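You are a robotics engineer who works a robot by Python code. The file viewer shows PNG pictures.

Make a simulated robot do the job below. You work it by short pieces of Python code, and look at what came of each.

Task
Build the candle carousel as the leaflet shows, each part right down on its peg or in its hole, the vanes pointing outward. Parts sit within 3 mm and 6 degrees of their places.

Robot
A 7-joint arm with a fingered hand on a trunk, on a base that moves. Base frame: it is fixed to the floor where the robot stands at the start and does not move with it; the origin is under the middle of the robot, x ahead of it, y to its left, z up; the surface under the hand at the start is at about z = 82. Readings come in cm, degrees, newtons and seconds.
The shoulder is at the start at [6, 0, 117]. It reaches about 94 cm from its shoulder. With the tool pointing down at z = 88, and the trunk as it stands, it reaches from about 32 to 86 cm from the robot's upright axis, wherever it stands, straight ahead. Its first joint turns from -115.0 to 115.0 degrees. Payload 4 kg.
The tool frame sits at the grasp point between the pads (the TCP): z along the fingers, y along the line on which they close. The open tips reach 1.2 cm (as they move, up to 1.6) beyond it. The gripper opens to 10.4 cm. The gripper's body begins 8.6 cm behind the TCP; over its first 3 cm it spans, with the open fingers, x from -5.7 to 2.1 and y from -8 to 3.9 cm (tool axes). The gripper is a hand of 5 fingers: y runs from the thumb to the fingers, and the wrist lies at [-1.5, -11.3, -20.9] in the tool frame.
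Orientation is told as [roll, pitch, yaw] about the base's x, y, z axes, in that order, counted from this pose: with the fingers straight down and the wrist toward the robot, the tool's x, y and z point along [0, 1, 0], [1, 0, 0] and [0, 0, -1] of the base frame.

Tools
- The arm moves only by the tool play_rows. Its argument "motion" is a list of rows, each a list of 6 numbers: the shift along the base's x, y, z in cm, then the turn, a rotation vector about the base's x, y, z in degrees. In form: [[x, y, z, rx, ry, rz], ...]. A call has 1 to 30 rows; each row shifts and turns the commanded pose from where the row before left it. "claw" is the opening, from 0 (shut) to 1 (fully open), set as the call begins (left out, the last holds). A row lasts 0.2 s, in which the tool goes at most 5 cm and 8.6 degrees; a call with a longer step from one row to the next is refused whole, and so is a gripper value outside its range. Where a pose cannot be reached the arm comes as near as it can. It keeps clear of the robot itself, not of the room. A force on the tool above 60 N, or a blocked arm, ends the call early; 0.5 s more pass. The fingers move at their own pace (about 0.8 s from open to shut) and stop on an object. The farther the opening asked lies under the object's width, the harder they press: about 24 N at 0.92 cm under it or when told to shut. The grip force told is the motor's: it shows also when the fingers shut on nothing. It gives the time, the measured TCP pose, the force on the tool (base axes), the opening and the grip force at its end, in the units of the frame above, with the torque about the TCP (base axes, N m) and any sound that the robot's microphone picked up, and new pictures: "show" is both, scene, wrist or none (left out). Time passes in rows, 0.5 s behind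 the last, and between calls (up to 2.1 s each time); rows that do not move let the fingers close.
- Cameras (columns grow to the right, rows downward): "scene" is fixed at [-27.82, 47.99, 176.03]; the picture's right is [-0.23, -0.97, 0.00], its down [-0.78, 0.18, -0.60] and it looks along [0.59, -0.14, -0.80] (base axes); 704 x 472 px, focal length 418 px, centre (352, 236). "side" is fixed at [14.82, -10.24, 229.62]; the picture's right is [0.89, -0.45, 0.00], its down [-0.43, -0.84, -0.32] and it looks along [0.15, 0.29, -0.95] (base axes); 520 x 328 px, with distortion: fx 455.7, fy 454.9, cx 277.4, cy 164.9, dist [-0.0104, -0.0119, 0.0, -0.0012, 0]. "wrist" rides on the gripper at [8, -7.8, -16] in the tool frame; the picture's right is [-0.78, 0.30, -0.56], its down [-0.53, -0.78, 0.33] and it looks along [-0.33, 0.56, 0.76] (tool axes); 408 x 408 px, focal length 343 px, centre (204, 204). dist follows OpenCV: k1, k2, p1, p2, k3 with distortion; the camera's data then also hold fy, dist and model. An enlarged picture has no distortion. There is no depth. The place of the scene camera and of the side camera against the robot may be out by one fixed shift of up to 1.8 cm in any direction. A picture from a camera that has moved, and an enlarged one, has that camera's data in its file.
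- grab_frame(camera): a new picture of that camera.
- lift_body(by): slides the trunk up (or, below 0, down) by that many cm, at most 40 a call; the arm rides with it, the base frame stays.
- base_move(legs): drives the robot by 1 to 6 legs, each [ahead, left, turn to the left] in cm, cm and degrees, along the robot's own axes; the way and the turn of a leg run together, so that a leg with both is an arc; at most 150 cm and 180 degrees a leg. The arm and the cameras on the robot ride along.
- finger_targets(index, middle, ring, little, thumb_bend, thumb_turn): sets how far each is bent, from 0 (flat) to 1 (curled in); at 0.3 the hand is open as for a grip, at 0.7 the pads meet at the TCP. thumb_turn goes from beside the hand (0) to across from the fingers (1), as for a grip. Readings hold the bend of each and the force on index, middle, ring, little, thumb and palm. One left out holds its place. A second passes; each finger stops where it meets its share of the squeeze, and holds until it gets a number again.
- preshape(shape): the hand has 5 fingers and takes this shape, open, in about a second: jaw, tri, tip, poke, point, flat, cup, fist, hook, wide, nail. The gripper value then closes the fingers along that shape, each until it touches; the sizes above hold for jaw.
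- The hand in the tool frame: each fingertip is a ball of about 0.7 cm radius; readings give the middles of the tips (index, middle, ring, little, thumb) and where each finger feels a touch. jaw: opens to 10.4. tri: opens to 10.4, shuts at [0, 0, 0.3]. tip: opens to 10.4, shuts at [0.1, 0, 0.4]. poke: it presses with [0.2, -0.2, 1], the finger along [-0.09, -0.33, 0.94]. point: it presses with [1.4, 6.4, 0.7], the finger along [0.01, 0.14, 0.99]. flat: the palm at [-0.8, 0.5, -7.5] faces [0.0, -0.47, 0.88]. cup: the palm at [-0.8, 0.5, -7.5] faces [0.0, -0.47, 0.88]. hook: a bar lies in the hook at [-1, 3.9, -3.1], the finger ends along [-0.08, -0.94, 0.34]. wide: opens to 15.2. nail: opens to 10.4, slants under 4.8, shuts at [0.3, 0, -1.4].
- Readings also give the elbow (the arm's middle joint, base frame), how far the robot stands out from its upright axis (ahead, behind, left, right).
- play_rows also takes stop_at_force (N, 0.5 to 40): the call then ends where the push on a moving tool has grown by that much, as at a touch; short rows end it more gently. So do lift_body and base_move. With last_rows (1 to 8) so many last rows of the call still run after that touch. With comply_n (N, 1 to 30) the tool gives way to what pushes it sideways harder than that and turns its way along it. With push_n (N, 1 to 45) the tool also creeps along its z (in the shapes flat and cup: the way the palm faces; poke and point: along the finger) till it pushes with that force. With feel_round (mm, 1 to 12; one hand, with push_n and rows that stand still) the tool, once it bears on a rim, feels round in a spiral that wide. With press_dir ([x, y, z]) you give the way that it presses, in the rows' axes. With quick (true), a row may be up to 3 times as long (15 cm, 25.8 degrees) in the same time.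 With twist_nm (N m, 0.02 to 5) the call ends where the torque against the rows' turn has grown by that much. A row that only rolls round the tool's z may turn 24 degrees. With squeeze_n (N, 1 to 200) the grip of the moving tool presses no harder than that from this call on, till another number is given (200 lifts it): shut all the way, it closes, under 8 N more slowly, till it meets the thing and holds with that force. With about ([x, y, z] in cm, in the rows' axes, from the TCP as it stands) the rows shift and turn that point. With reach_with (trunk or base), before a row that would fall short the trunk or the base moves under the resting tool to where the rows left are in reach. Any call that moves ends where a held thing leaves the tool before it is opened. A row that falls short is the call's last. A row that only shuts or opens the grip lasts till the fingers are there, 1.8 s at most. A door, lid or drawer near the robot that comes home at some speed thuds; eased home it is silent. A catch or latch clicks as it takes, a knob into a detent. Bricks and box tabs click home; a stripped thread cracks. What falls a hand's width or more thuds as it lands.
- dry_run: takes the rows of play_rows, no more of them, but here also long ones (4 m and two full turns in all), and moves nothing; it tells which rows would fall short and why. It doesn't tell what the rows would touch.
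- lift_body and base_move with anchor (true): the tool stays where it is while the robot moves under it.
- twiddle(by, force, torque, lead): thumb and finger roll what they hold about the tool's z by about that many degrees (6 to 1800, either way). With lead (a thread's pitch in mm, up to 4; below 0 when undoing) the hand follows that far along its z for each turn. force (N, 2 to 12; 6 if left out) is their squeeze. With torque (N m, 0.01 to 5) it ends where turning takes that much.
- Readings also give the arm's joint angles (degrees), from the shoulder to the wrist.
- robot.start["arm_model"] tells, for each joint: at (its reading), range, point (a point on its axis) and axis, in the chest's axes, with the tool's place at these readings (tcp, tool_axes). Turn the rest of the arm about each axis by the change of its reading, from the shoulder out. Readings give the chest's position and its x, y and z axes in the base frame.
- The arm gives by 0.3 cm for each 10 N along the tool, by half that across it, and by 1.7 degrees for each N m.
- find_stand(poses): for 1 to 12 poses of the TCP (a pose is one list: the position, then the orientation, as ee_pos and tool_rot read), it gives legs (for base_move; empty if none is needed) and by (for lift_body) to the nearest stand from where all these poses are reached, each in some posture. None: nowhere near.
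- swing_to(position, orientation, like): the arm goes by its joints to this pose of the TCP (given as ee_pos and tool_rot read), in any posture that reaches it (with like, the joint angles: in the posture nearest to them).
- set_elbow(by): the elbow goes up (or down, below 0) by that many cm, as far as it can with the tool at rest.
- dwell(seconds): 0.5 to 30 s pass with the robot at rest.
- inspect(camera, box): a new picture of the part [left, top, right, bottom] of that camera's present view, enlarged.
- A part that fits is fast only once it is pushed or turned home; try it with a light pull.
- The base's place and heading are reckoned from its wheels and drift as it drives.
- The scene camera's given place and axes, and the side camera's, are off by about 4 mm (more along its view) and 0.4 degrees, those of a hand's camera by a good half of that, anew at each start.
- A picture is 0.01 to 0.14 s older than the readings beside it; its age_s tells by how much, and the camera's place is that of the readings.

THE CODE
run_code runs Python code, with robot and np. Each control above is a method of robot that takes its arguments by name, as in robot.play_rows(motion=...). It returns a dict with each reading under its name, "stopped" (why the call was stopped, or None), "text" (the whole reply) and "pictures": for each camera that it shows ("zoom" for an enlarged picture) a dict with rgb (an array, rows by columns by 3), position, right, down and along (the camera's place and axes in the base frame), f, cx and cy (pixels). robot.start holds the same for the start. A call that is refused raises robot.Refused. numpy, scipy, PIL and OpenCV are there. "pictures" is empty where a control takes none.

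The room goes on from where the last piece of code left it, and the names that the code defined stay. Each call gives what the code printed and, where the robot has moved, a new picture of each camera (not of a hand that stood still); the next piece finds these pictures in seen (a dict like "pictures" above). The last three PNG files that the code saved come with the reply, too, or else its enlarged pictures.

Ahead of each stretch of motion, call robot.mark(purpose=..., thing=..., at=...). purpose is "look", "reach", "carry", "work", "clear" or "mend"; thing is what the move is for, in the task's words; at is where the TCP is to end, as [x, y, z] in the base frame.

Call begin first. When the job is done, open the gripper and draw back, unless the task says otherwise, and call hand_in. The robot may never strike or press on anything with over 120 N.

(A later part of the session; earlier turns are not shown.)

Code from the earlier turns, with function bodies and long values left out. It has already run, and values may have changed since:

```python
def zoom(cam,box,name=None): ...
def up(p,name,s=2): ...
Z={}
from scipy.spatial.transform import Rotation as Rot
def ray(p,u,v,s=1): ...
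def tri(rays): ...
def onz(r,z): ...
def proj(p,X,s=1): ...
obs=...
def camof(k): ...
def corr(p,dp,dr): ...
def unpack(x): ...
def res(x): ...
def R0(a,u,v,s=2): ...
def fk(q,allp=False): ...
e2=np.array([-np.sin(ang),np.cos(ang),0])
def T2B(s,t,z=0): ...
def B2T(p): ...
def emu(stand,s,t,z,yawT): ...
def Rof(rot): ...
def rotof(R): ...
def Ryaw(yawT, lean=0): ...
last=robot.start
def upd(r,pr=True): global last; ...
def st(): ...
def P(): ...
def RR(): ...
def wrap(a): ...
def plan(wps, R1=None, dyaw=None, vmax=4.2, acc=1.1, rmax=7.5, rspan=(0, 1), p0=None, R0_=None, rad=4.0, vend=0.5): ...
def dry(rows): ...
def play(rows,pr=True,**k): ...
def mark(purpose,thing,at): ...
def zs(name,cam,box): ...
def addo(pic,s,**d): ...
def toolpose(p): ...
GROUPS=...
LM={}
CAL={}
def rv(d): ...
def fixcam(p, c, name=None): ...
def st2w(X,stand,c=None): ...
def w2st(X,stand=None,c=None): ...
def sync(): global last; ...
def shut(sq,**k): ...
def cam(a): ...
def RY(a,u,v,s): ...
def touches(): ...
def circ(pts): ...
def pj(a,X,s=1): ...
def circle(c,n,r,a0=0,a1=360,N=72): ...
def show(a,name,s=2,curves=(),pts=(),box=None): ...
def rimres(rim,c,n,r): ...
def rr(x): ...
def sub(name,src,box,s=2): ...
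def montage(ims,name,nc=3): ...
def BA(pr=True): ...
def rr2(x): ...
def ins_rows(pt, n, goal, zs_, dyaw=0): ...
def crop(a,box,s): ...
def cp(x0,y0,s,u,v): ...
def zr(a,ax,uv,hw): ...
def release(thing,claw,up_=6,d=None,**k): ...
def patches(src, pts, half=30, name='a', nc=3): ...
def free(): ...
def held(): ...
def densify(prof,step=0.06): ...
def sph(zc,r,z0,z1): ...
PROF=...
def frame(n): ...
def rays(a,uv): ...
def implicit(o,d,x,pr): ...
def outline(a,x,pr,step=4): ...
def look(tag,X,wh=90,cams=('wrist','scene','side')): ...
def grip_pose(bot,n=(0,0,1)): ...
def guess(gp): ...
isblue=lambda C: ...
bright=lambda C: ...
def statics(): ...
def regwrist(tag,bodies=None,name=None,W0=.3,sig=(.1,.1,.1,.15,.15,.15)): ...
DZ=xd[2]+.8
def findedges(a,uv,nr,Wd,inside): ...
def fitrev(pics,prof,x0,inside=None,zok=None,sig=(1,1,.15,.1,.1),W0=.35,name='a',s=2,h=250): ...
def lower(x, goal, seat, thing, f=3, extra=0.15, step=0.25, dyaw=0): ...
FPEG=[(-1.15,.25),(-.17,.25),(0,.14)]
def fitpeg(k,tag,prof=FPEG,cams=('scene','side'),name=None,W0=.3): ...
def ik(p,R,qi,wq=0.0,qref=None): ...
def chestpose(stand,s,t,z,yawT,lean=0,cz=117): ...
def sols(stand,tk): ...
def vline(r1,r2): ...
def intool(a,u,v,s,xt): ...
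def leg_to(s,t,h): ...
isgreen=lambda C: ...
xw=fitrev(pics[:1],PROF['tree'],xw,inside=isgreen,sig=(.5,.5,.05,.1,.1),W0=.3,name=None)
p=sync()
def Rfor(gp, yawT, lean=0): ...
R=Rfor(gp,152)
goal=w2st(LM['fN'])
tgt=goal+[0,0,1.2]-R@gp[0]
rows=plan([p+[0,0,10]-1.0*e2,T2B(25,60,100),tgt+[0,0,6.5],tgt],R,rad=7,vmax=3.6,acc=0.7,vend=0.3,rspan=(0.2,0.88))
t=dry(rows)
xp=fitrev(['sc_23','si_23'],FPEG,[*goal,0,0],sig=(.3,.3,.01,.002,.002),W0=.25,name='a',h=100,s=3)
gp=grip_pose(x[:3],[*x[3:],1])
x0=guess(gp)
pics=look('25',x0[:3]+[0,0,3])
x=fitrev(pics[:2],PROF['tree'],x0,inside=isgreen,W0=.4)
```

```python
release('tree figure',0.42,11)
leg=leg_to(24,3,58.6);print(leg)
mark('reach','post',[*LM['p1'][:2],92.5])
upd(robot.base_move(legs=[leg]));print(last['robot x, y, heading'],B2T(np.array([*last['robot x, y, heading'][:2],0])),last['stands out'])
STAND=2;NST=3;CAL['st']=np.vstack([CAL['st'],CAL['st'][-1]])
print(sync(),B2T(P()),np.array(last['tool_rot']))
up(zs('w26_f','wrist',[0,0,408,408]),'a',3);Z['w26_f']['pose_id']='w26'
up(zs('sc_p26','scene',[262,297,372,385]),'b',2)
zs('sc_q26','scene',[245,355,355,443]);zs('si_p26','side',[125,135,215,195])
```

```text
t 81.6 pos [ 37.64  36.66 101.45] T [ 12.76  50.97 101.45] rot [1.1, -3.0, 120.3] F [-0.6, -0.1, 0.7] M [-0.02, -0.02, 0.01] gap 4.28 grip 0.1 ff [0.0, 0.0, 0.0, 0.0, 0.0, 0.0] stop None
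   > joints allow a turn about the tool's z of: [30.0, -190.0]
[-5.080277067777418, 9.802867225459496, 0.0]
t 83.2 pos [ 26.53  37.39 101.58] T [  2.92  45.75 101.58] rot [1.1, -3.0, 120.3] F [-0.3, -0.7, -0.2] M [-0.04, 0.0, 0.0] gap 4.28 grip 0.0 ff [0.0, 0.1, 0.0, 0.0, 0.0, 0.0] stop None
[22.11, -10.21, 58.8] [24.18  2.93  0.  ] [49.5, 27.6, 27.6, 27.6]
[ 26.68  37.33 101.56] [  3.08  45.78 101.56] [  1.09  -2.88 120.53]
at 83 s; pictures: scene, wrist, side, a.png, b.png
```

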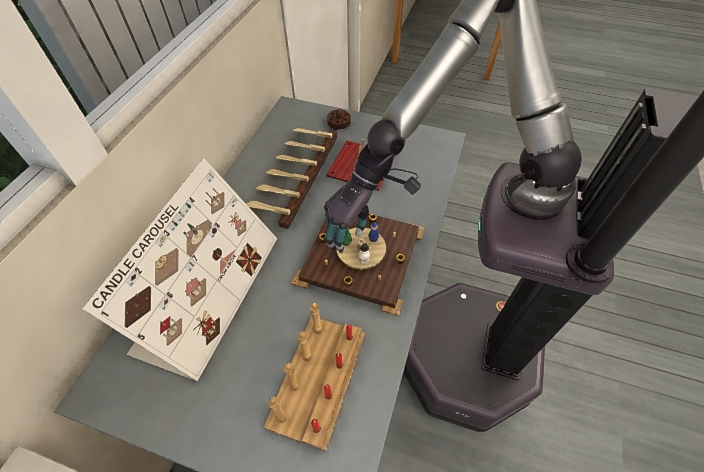

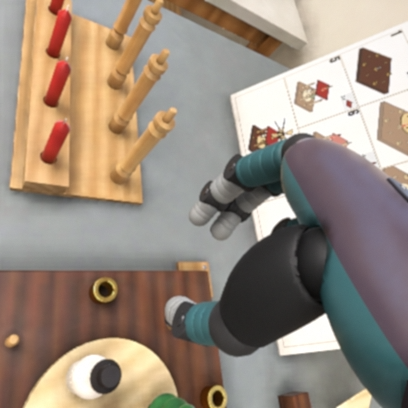

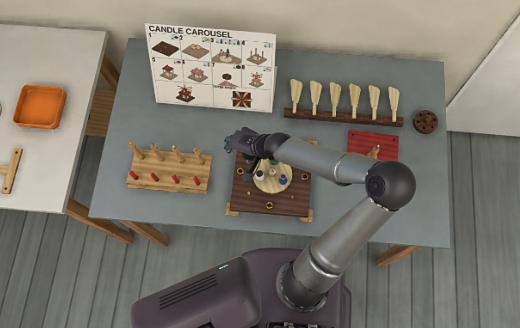

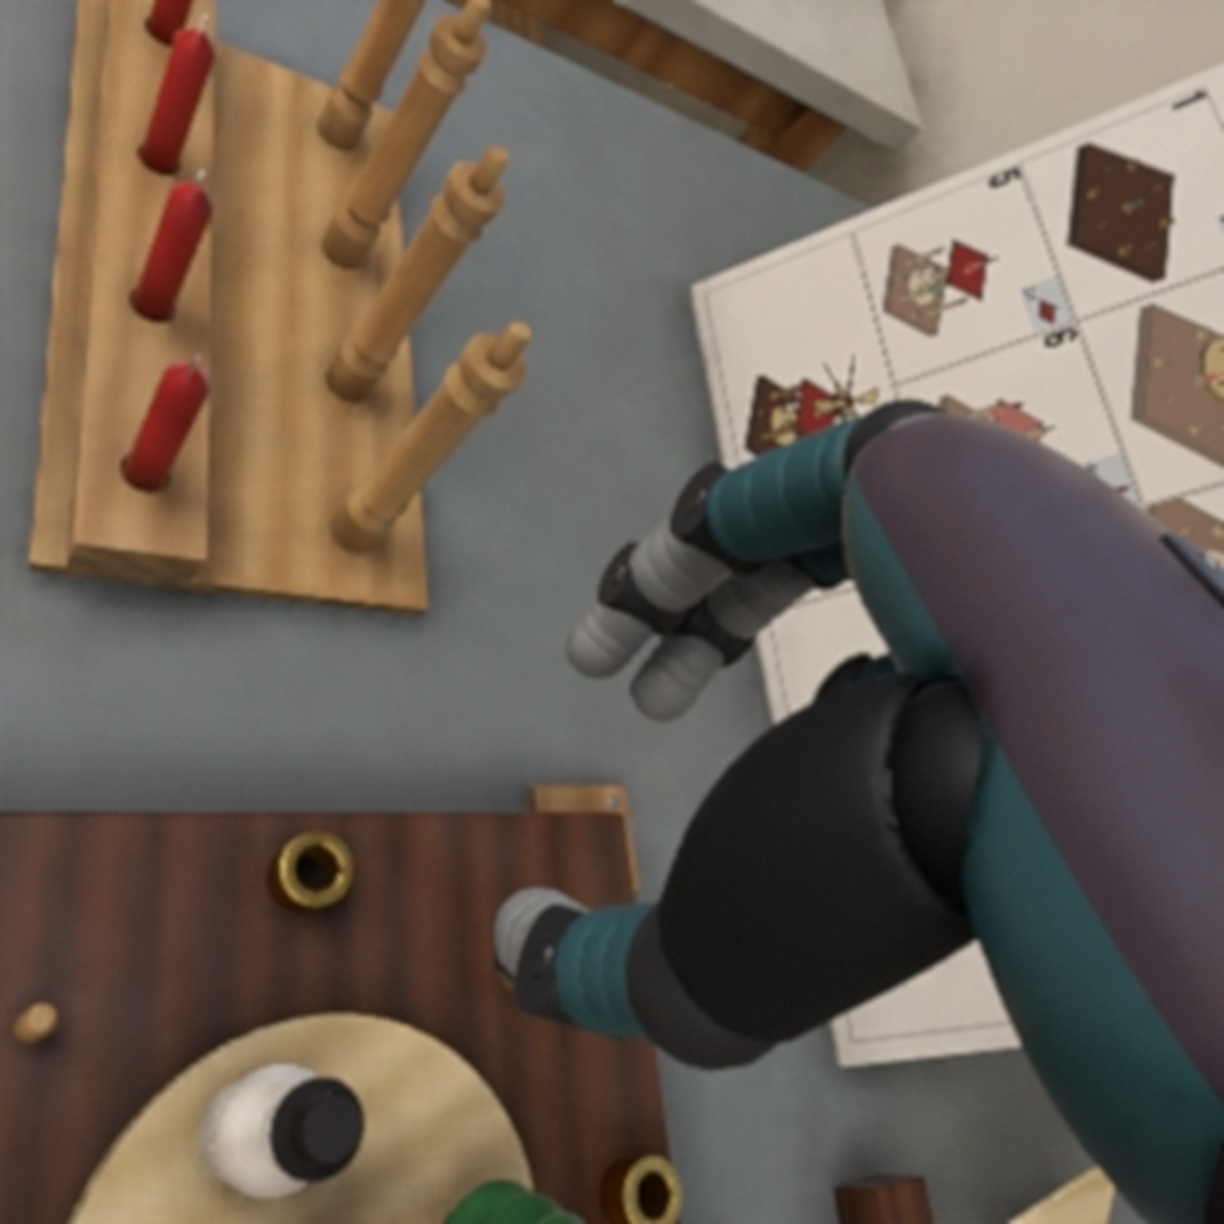

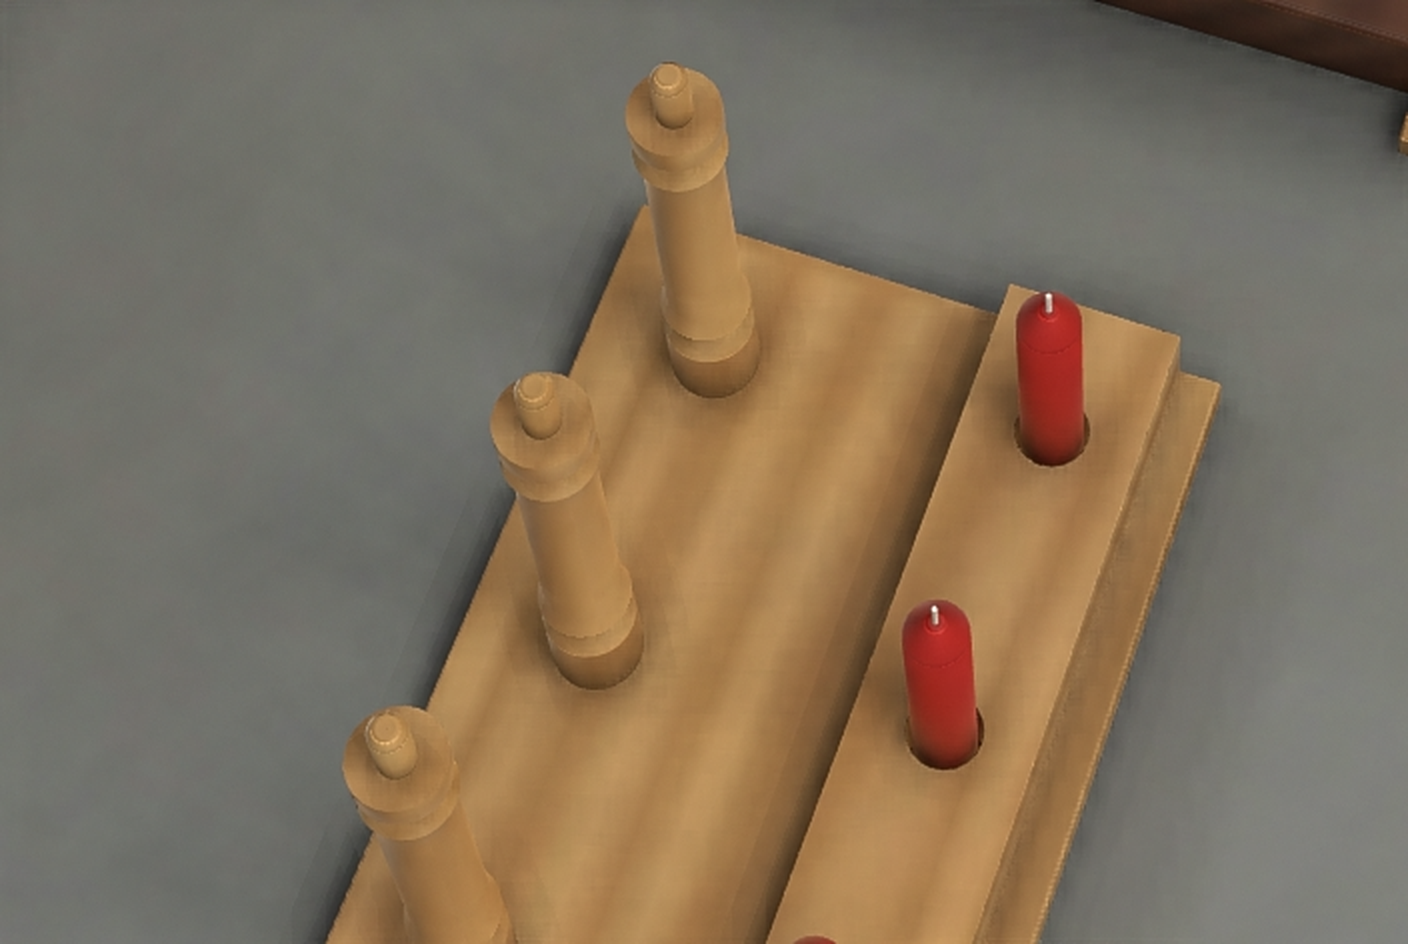

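```python
sub('w26a','w26',[95,95,195,195]);sub('w26b','w26',[10,50,130,170]);sub('w26c','w26',[0,265,130,395])
montage([show(k,None,2) for k in('w26a','w26b')],'a',2)
montage([show('w26c',None,1),show('si_p26',None,2)],'b',2)
up(Z['sc_q26'],'c',1)
```

```text
at 83 s; pictures: a.png, c.png
```

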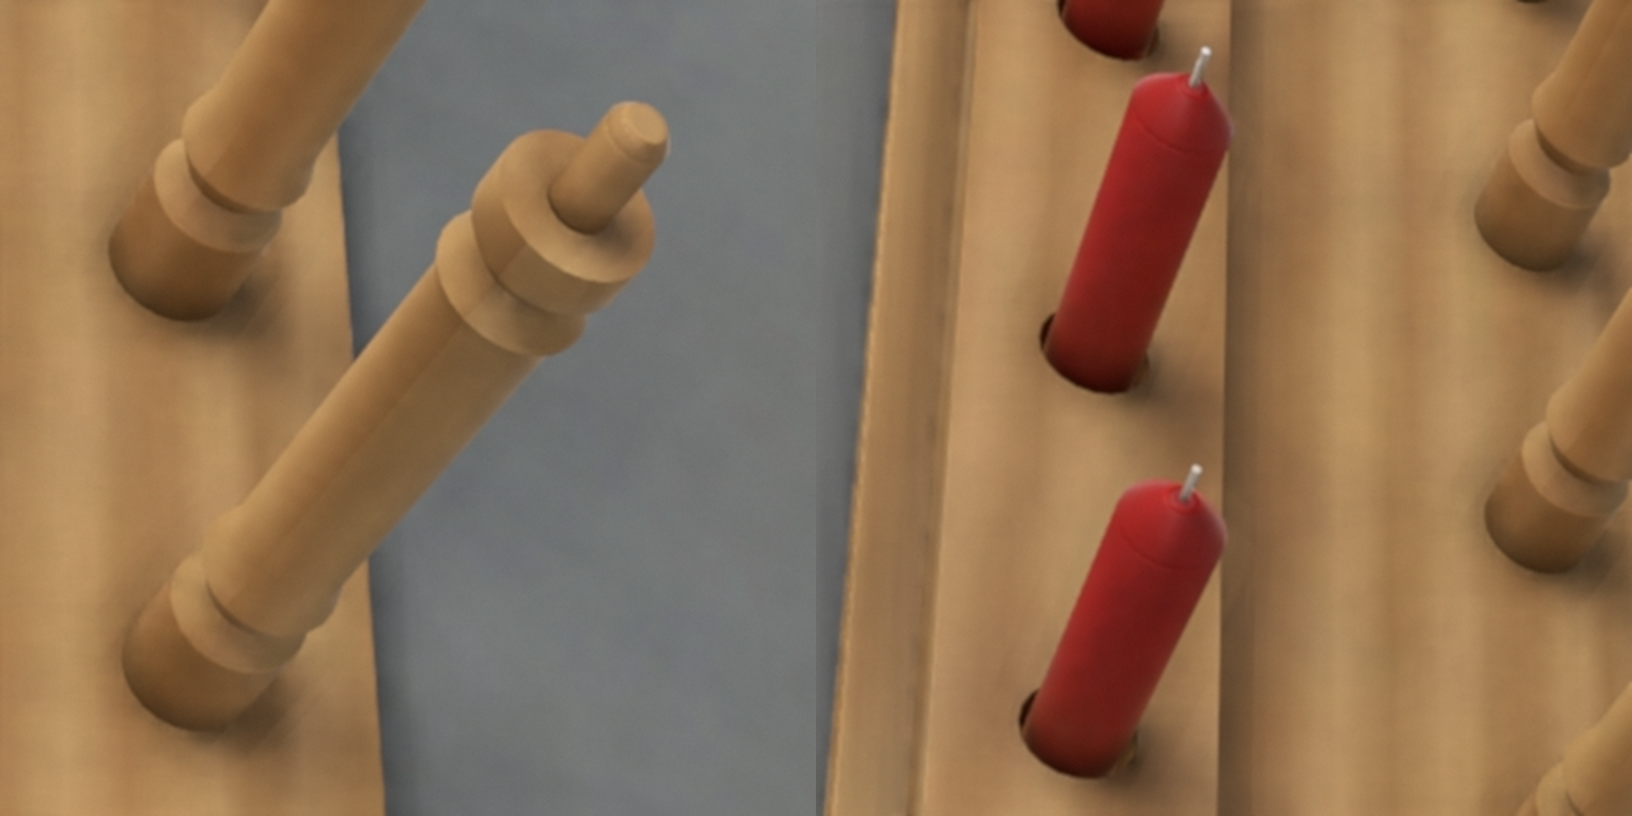

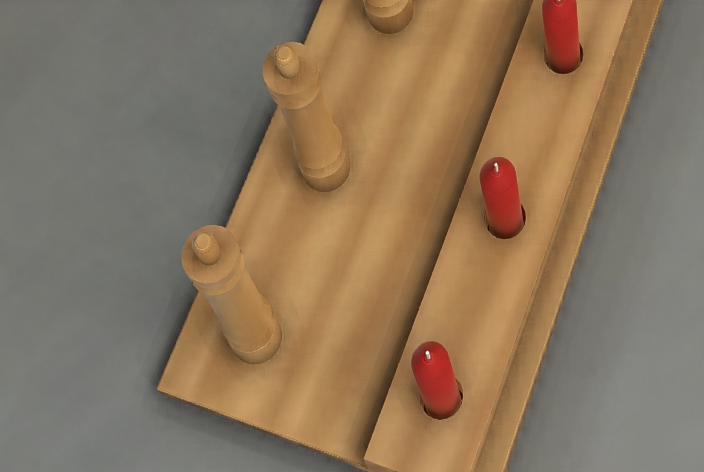

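```python
addo('w26a',2,p1=(644,125));addo('w26b',2,w1=(380,467),w2=(389,49));addo('w26_f',3,cupW=(315,869),cupN=(652,1192),gSW=(42,1017),scrNW=(612,802),p2=(499,154))
addo('sc_p26',2,p1=(666,75),p2=(534,385),p3=(385,727),w1=(1049,294),w2=(934,607));addo('sc_q26',1,p3=(285,53),p4=(203,241),w3=(495,164),w4=(428,352))
addo('si_rack',2,p3=(377,213),p2=(551,228),w3=(372,441),w2=(544,456))
for k in('p1','p4','w1','w4'): obs[k]=[o for o in obs[k] if o[0]!='sc_rack']
GROUPS[4]=['w1','w2','w3','w4'];GROUPS[5]=['p1','p2','p3','p4']
BA()
for k in('p1','p2','p3','p4','w1','w2','w3','w4','bpin','cupW','gNW','collar'):print(k,w2st(LM[k]),B2T(w2st(LM[k])))
ax=w2st(LM['p1'])
for u,v,h in[(644,125,25),(578,207,90),(548,243,90),(510,285,85),(400,430,66),(268,570,76),(238,613,75),(190,668,72)]:print('post',zr('w26a',ax,(u/2,v/2),h/2))
for u,v,h in[(666,75,13),(674,115,48),(713,352,46)]:print('post sc',zr('sc_p26',ax,(u/2,v/2),h/2))
for u,v,h in[(1049,314,9),(1049,324,33),(1052,432,37)]:print('candle sc',zr('sc_p26',w2st(LM['w1']),(u/2,v/2),h/2))
for u,v,h in[(369,499,13),(354,532,57),(262,730,60)]:print('candle w',zr('w26b',w2st(LM['w1']),(u/2,v/2),h/2))
print('base top',tri([RY('sc_base',222,641,2),RY('si_base2',443,70,3)]),tri([RY('sc_base',982,860,2),RY('si_base2',352,802,3)]))
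print('rack board',tri([RY('sc_rack',372,781,2),RY('si_rack',238,247,2)]),tri([RY('sc_p26',1220,383,2),RY('si_rack',815,597,2)]),'block',tri([RY('sc_p26',1009,285,2),RY('si_rack',822,481,2)]))
```

```text
cost 53.72161546950288 {'sh': array([0.56, 0.43, 0.88]), 'scene': array([-0.07,  0.21,  0.21,  0.5 ,  0.17, -0.12]), 'side': array([ 0.01, -0.19,  0.31, -0.02, -0.03,  0.06]), 'w': array([ 0.03, -0.43, -0.18,  0.15,  0.06,  0.01]), 'st': array([[ 0.29, -0.06,  0.01,  0.01],
       [ 0.18, -0.15, -0.03, -0.26]])}
 poses {}
  rim {'w5c184406': array([-1.5]), 'w5d0172': array([2.81])}
p1 [15.38 47.71 96.41] [-11.99  48.68  96.41]
p2 [ 9.42 51.31 96.4 ] [-18.95  48.61  96.4 ]
p3 [ 3.44 54.98 96.4 ] [-25.96  48.59  96.4 ]
p4 [-2.54 58.64 96.4 ] [-32.97  48.56  96.4 ]
w1 [11.19 40.87 91.58] [-11.96  40.65  91.58]
w2 [ 5.23 44.52 91.57] [-18.95  40.63  91.57]
w3 [-0.74 48.21 91.57] [-25.97  40.63  91.57]
w4 [-6.72 51.82 91.58] [-32.95  40.56  91.58]
bpin [34.69 32.35 88.45] [12.51 45.75 88.45]
cupW [25.48 37.98 86.27] [ 1.72 45.7  86.27]
gNW [32.32 42.26 86.43] [ 5.29 52.94 86.43]
collar [34.69 32.35 85.09] [12.52 45.75 85.09]
post [96.43  0.27  0.01]
post [94.86  1.02  0.02]
post [94.12  1.04  0.03]
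post [93.19  1.    0.  ]
post [89.93  0.84  0.12]
post [85.91  1.04  0.01]
post [84.7   1.05  0.06]
post [82.91  1.04  0.04]
post sc [96.4   0.26  0.  ]
post sc [94.65  0.98  0.02]
post sc [83.12  1.03  0.03]
candle sc [90.62  0.19  0.01]
candle sc [90.13  0.69  0.  ]
candle sc [84.55  0.81  0.01]
candle w [90.88  0.17  0.04]
candle w [90.09  0.75  0.04]
candle w [84.62  0.9   0.03]
base top (array([30.45, 49.98, 84.45]), [np.float64(0.04255088285142513), np.float64(0.04255088285142026)]) (array([17.04, 28.07, 84.62]), [np.float64(0.131988696165828), np.float64(0.13198869616581946)])
rack board (array([-3.65, 62.6 , 83.22]), [np.float64(0.08383484314858786), np.float64(0.08383484314858562)]) (array([12.34, 36.92, 82.75]), [np.float64(0.1618985017221971), np.float64(0.1618985017222023)]) block (array([14.8 , 41.02, 84.49]), [np.float64(0.02280227934597971), np.float64(0.02280227934598223)])
at 83 s; pictures: none, as the robot has not moved
```

```python
PROF['post']=[(0,1.03),(1.75,1.03),(2.25,.8),(2.9,1.0),(3.5,.85),(9.7,.83),(10.2,1.0),(10.6,.8),(11.05,1.02),(11.8,1.02),(11.8,.36),(13.2,.36),(13.4,.26)]
PZ=83.0
x=fitrev(['w26a','sc_p26','si_p26'],PROF['post'],[*ax[:2],PZ,0,0],sig=(.3,.3,.2,.01,.01),W0=.15,h=380)
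def hover_pick(thing,c,R,gz,gx,hov,via,claw,rspan=(0.0,0.85),rad=6,dyaw=None):
    g=np.array([c[0],c[1],gz])-R@np.array([gx[0],gx[1],0]);tgt=g+[0,0,hov];sync()
    rows=plan(via+[tgt+[0,0,2.5],tgt],R,rad=rad,vmax=4.0,acc=0.9,vend=0.3,rspan=rspan,dyaw=dyaw);t=robot.dry_run(motion=rows[:30])['text'];assert 'every row' in t,t
    mark('reach',thing,g);play(rows,claw=claw);print('hover',tgt,sync(),np.array(last['tool_rot']),last['joint angles'],last['elbow']);return g
```

```text
fit [15.36 47.68 82.99] tilt [-0.03  0.03] sd [0.02 0.01 0.02] [0.1  0.11] [('w26a', 177), ('sc_p26', 93), ('si_p26', 55)] dil [ 0.01 -0.   -0.01] cost 25.4
at 83 s; pictures: none, as the robot has not moved
```

```python
iswood=lambda C:(C[...,0]>C[...,2]*1.35)&(C[...,0]>75)&(C[...,1]>C[...,0]*0.62)
def pick_post(k,tag,via,yaw=135):
    R=Ryaw(yaw);c=w2st(LM[k]);gz=PZ+8.4+.36
    g=hover_pick('post',c,R,gz,(0.03,0.1),6.6,via,0.38)
    pics=look(tag,[*c[:2],91],wh=110,cams=('wrist',))
    xw=fitrev(pics,PROF['post'],[*c[:2],PZ,0,0],inside=iswood,sig=(.4,.4,.03,.004,.004),W0=.35,name='a',h=400)
    d=xw[:2]+xw[3:]*8.4-c[:2];print('seen off by',d);assert np.linalg.norm(d)<.45
    g=g+np.array([*(0.7*d),0]);sync();mark('reach','post',g)
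    play(plan([g+[0,0,4],g],R,vmax=1.9,acc=0.6,vend=0.25,rad=1.5));print(g,sync());assert free()
    pics=look(tag+'b',[*c[:2],90],wh=110,cams=('wrist',))
    xw=fitrev(pics,PROF['post'],xw,inside=iswood,sig=(.4,.4,.03,.004,.004),W0=.25,name='b',h=400)
    off=RR().T@(xw[:3]+8.4*np.array([*xw[3:],1])-P());print('in tool',off)
    return xw,off
xw,off=pick_post('p1','27',[])
```

```text
t 85.4 pos [15.37 47.77 98.12] T [-12.02  48.72  98.12] rot [0.1, -0.2, 103.3] F [-0.5, -0.1, -0.1] M [0.01, 0.0, -0.02] gap 3.88 grip 0.1 ff [0.0, 0.0, 0.1, 0.0, 0.0, 0.0] stop None
   > joints allow a turn about the tool's z of: [190.0, -190.0]
hover [15.43 47.62 98.36] [15.4  47.75 98.28] [  0.29  -0.18 103.46] [-29.8, 34.8, 11.8, 105.7, -34.1, 3.6, 26.0] [25.97, 14.88, 145.83]
fit [15.43 47.83 83.  ] tilt [0.02 0.1 ] sd [0.03 0.04 0.03] [0.15 0.18] [('w27', 58)] dil [-0.01] cost 4.8
seen off by [0.05 0.13]
t 87.2 pos [15.37 47.73 91.81] T [-12.    48.69  91.81] rot [-0.3, 0.3, 102.9] F [0.0, -0.4, -0.9] M [-0.03, 0.0, -0.01] gap 3.88 grip 0.1 ff [0.1, 0.1, 0.1, 0.0, 0.1, 0.0] stop None
   > joints allow a turn about the tool's z of: [190.0, -190.0]
[15.47 47.72 91.76] [15.43 47.8  91.83]
fit [15.43 47.94 83.  ] tilt [0.06 0.14] sd [0.03 0.04 0.03] [0.17 0.17] [('w27b', 82)] dil [0.01] cost 5.3
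in tool [-0.04  0.16  0.43]
at 87 s; pictures: scene, wrist, side, a.png, b.png
```

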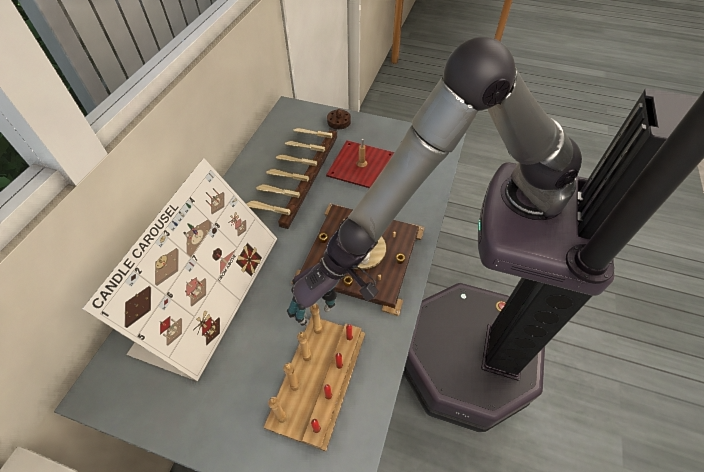

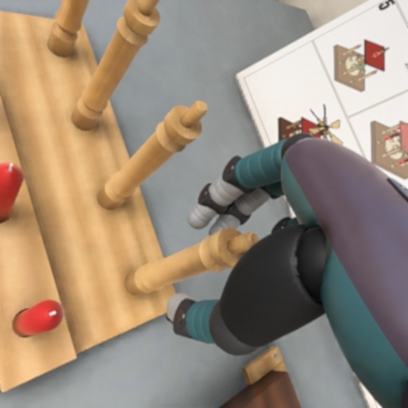

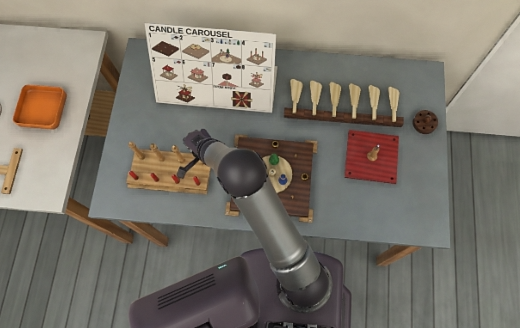

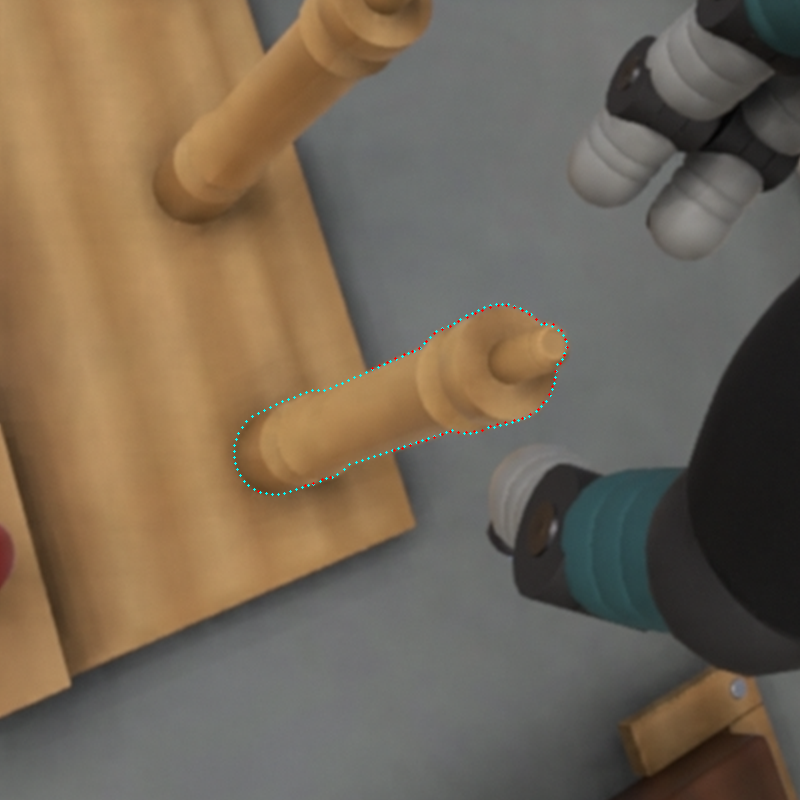

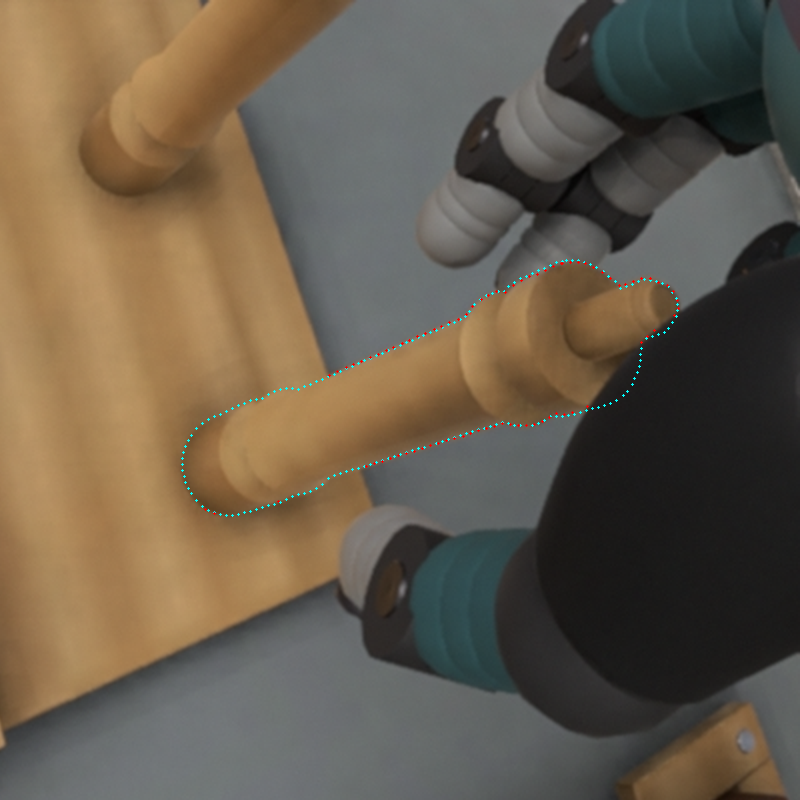

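```python
shut(12);assert held()
p=sync();gp=grip_pose(xw[:3],[*xw[3:],1])
goal=w2st(LM['gNE']);mark('carry','post',goal+[0,0,7])
play([[0,0,z,0,0,0] for z in(.3,.45,.5,.5,.5,.5)],stop_at_force=6);sync();print(np.array(last['fingertips'])[[0,1,4]])
x0=guess(gp);pics=look('28',x0[:3]+[0,0,6],wh=110)
x=fitrev(pics[:2],PROF['post'],x0,inside=iswood,W0=.5,h=400);print(x0)
```

```text
t 88.8 pos [15.37 47.74 91.82] T [-12.01  48.69  91.82] rot [-0.3, 0.3, 102.9] F [0.4, 0.2, 0.5] M [0.02, 0.02, -0.05] gap 0.93 grip 8.5 ff [4.7, 3.0, 0.1, 0.0, 7.9, 0.1] stop None
   > mean force: [0.16, 0.05, 0.09]
   > touch: [[0.72, 0.49, 0.48], [-0.61, 0.69, 0.4], -, -, [-0.04, -1.03, 0.34]]
   > joints allow a turn about the tool's z of: [190.0, -190.0]
[[ 0.95  0.91  0.46]
 [-0.86  1.06  0.37]
 [-0.09 -1.71  0.3 ]]
t 90.5 pos [15.3  47.48 94.56] T [-11.93  48.44  94.56] rot [-0.3, 0.3, 102.9] F [-0.3, -0.4, -0.6] M [-0.02, 0.01, -0.01] gap 0.88 grip 11.6 ff [8.0, 6.6, 0.0, 0.1, 12.7, 0.0] stop None
   > touch: [[0.61, 0.6, 0.48], [-0.62, 0.64, 0.37], -, -, [0.15, -1.06, 0.31]]
   > joints allow a turn about the tool's z of: [190.0, -190.0]
[[ 0.86  1.04  0.51]
 [-0.86  1.06  0.37]
 [ 0.08 -1.6   0.35]]
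fit [15.57 47.57 85.93] tilt [-0.94 -1.32] sd [0.03 0.02 0.03] [0.17 0.14] [('w28', 56), ('sc_28', 47)] dil [-0.01 -0.02] cost 7.6
[15.4  47.79 85.67  0.    0.  ]
at 91 s; pictures: scene, wrist, side, a.png
```

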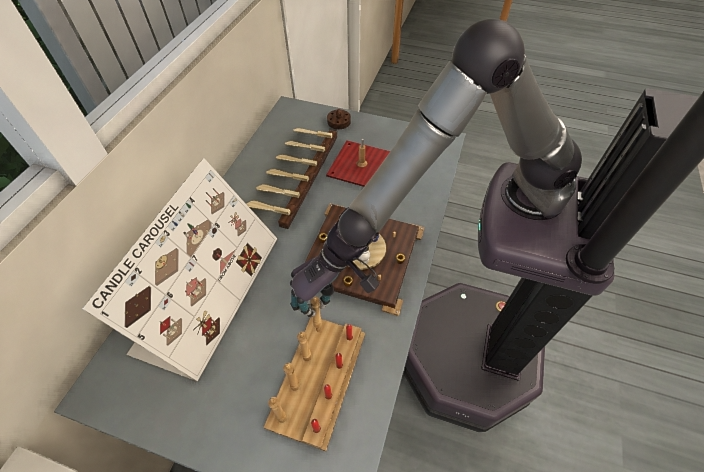

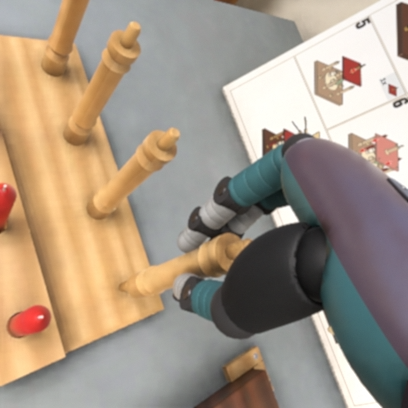

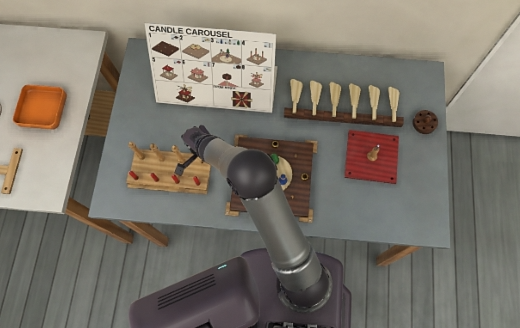

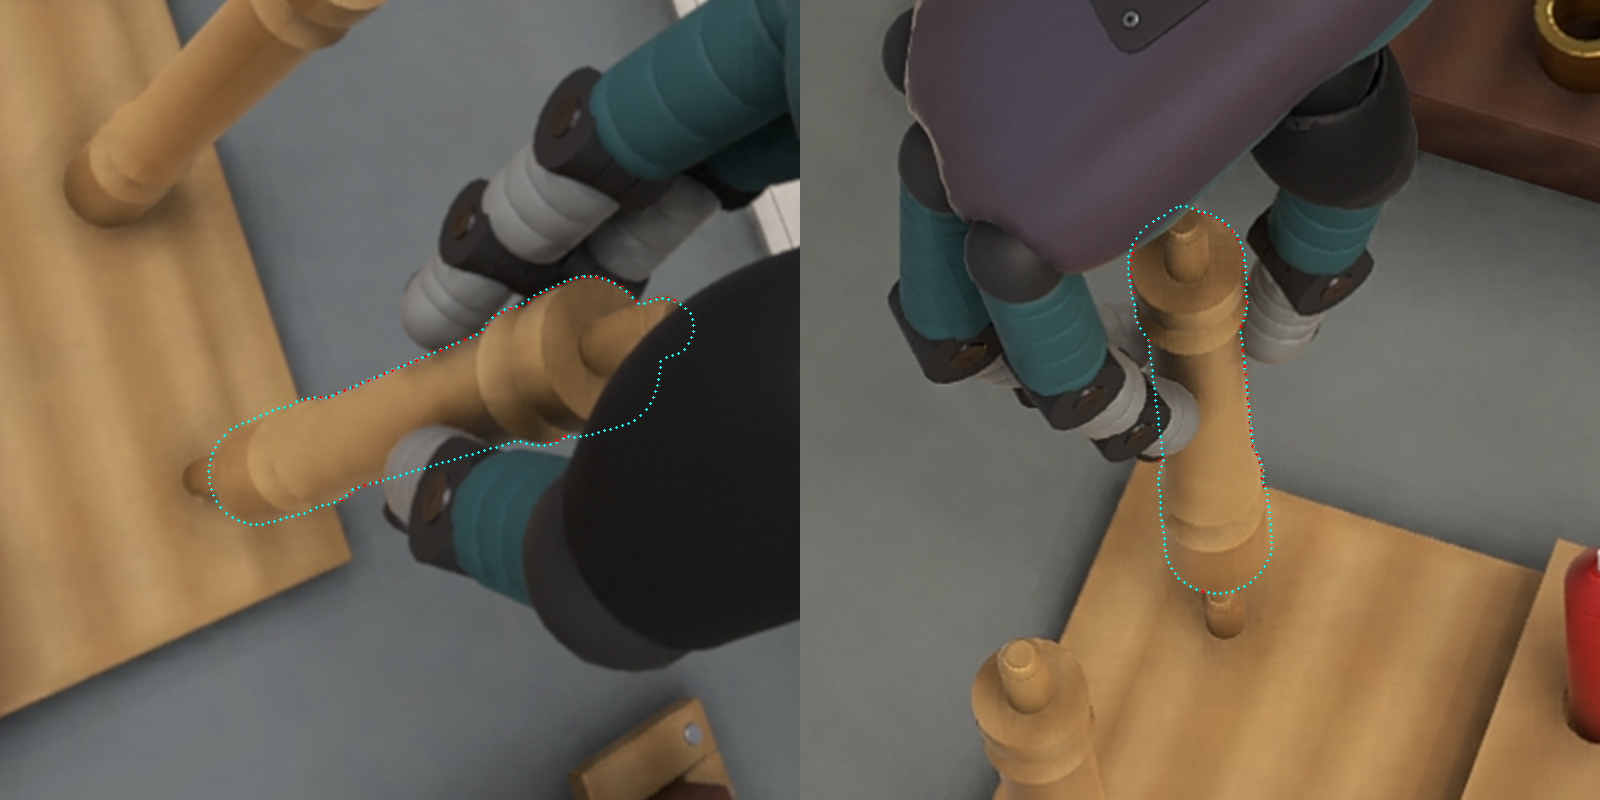

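```python
def carry_to(thing,gp,goal,yaw,via,hov=1.0,lean=0,rad=6,rspan=(0.15,0.88),dyaw=None,drop=1.8,top=6.5):
    R=Rfor(gp,yaw,lean);tgt=np.array(goal)+[0,0,hov]-R@gp[0];sync()
    rows=plan(via+[tgt+[0,0,top],tgt],R,rad=rad,vmax=3.6,acc=0.7,vend=0.3,rspan=rspan,dyaw=dyaw);t=robot.dry_run(motion=rows[:30])['text'];assert 'every row' in t,t
    mark('carry',thing,tgt-[0,0,hov+drop]);play(rows);print('hover',tgt,sync(),np.array(last['tool_rot']),last['joint angles'],last['elbow'])
gp=grip_pose(x[:3],[*x[3:],1]);gp=(gp[0]+[0,0,.12],gp[1]);print(gp)
carry_to('post',gp,goal,140,[P()+[0,0,9.5],T2B(8,54,105)],top=8.5)
x0=guess(gp);pics=look('29',x0[:3]+[0,0,5],wh=110);regwrist('29',W0=.4,sig=(.15,.15,.1,.15,.15,.2))
x=fitrev(pics[:2],PROF['post'],x0,inside=iswood,W0=.5,h=400);print(x0,goal)
```

```text
(array([-0.13, -0.11,  8.69]), array([ 0.02, -0.02, -1.  ]))
t 94.4 pos [44.73 34.94 96.23] T [19.7  53.23 96.23] rot [1.1, 1.3, 108.2] F [0.2, -0.5, -0.6] M [0.03, 0.02, -0.02] gap 0.78 grip 12.0 ff [7.3, 6.3, 0.0, 0.0, 12.5, 0.0] stop None
   > touch: [[0.61, 0.58, 0.5], [-0.57, 0.71, 0.36], -, -, [0.01, -1.05, 0.31]]
   > joints allow a turn about the tool's z of: [250.0, -170.0]
hover [44.55 35.   96.12] [44.82 34.91 96.21] [  1.27   1.09 108.25] [53.0, 51.4, 58.7, 112.5, -31.4, 18.9, -34.7] [52.54, -2.38, 139.09]
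wrist pose [-0.04  0.1  -0.01  0.04 -0.08  0.17] cost 8.5 [('gNW', 10, np.float64(0.04)), ('cupN', 33, np.float64(0.02)), ('disc', 34, np.float64(0.04))]
fit [45.02 34.8  87.54] tilt [-1.04  0.07] sd [0.02 0.01 0.03] [0.11 0.11] [('w29', 83), ('sc_29', 96)] dil [-0. -0.] cost 8.4
[44.85 34.63 87.52  0.   -0.  ] [44.61 34.71 86.43]
at 94 s; pictures: scene, wrist, side, a.png
```

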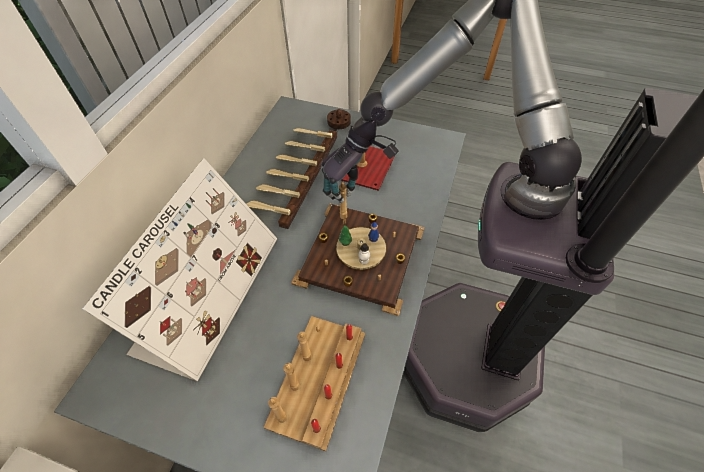

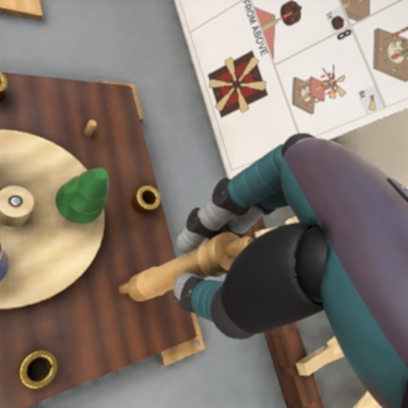

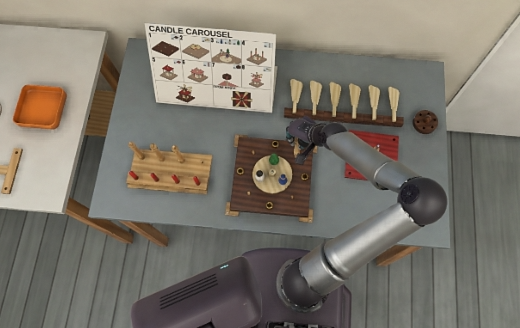

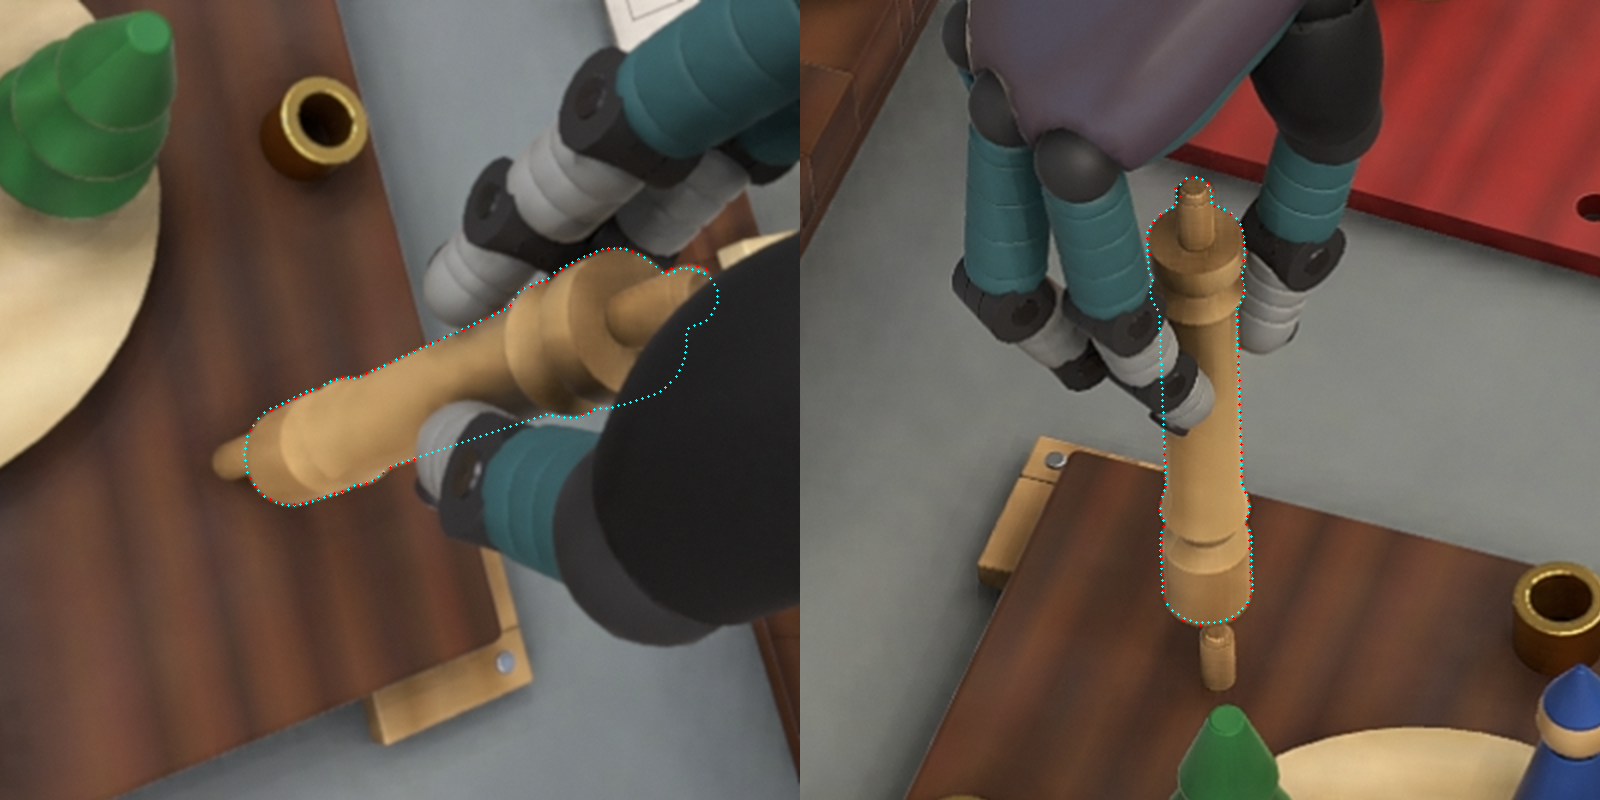

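```python
BZ=84.65
gp=grip_pose(x[:3],[*x[3:],1])
lower(x,goal,BZ,'post',f=3.5,step=.28,extra=.2)
x0=guess(gp);pics=look('30',x0[:3]+[0,0,5],wh=110);regwrist('30',W0=.4,sig=(.15,.15,.1,.15,.15,.2))
x=fitrev(pics[:2],PROF['post'],x0,inside=iswood,W0=.4,h=400);print(goal)
```

```text
t 97.3 pos [44.41 34.8  93.51] T [19.5  52.94 93.51] rot [1.7, 1.0, 108.2] F [-0.2, 0.4, 1.1] M [0.01, -0.01, -0.03] gap 0.82 grip 11.8 ff [8.5, 6.7, 0.0, 0.0, 13.1, 0.1] stop stopped in row 11: the force on the tool changed by as much as was asked; the commanded pose now lies on the row's line, as far along as the tool got
   > touch: [[0.59, 0.6, 0.48], [-0.56, 0.67, 0.51], -, -, [0.09, -1.07, 0.27]]
   > joints allow a turn about the tool's z of: [260.0, -170.0]
   > stopped in row 11: the force on the tool changed by as much as was asked; the commanded pose now lies on the row's line, as far along as the tool got
end aimed [44.56 34.81 93.32] got [44.52 34.81 93.52] bottom z about 84.86 seat 84.65
wrist pose [-0.01  0.04  0.05  0.04 -0.    0.09] cost 14.1 [('gNW', 10, np.float64(0.06)), ('cupN', 36, np.float64(0.02)), ('cupE', 24, np.float64(0.01)), ('cupW', 14, np.float64(-0.0)), ('disc', 39, np.float64(0.05))]
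fit [44.58 34.68 84.89] tilt [ 0.05 -0.06] sd [0.02 0.01 0.03] [0.11 0.11] [('w30', 89), ('sc_30', 94)] dil [-0. -0.] cost 8.6
[44.61 34.71 86.43]
at 97 s; pictures: scene, wrist, side, a.png
```

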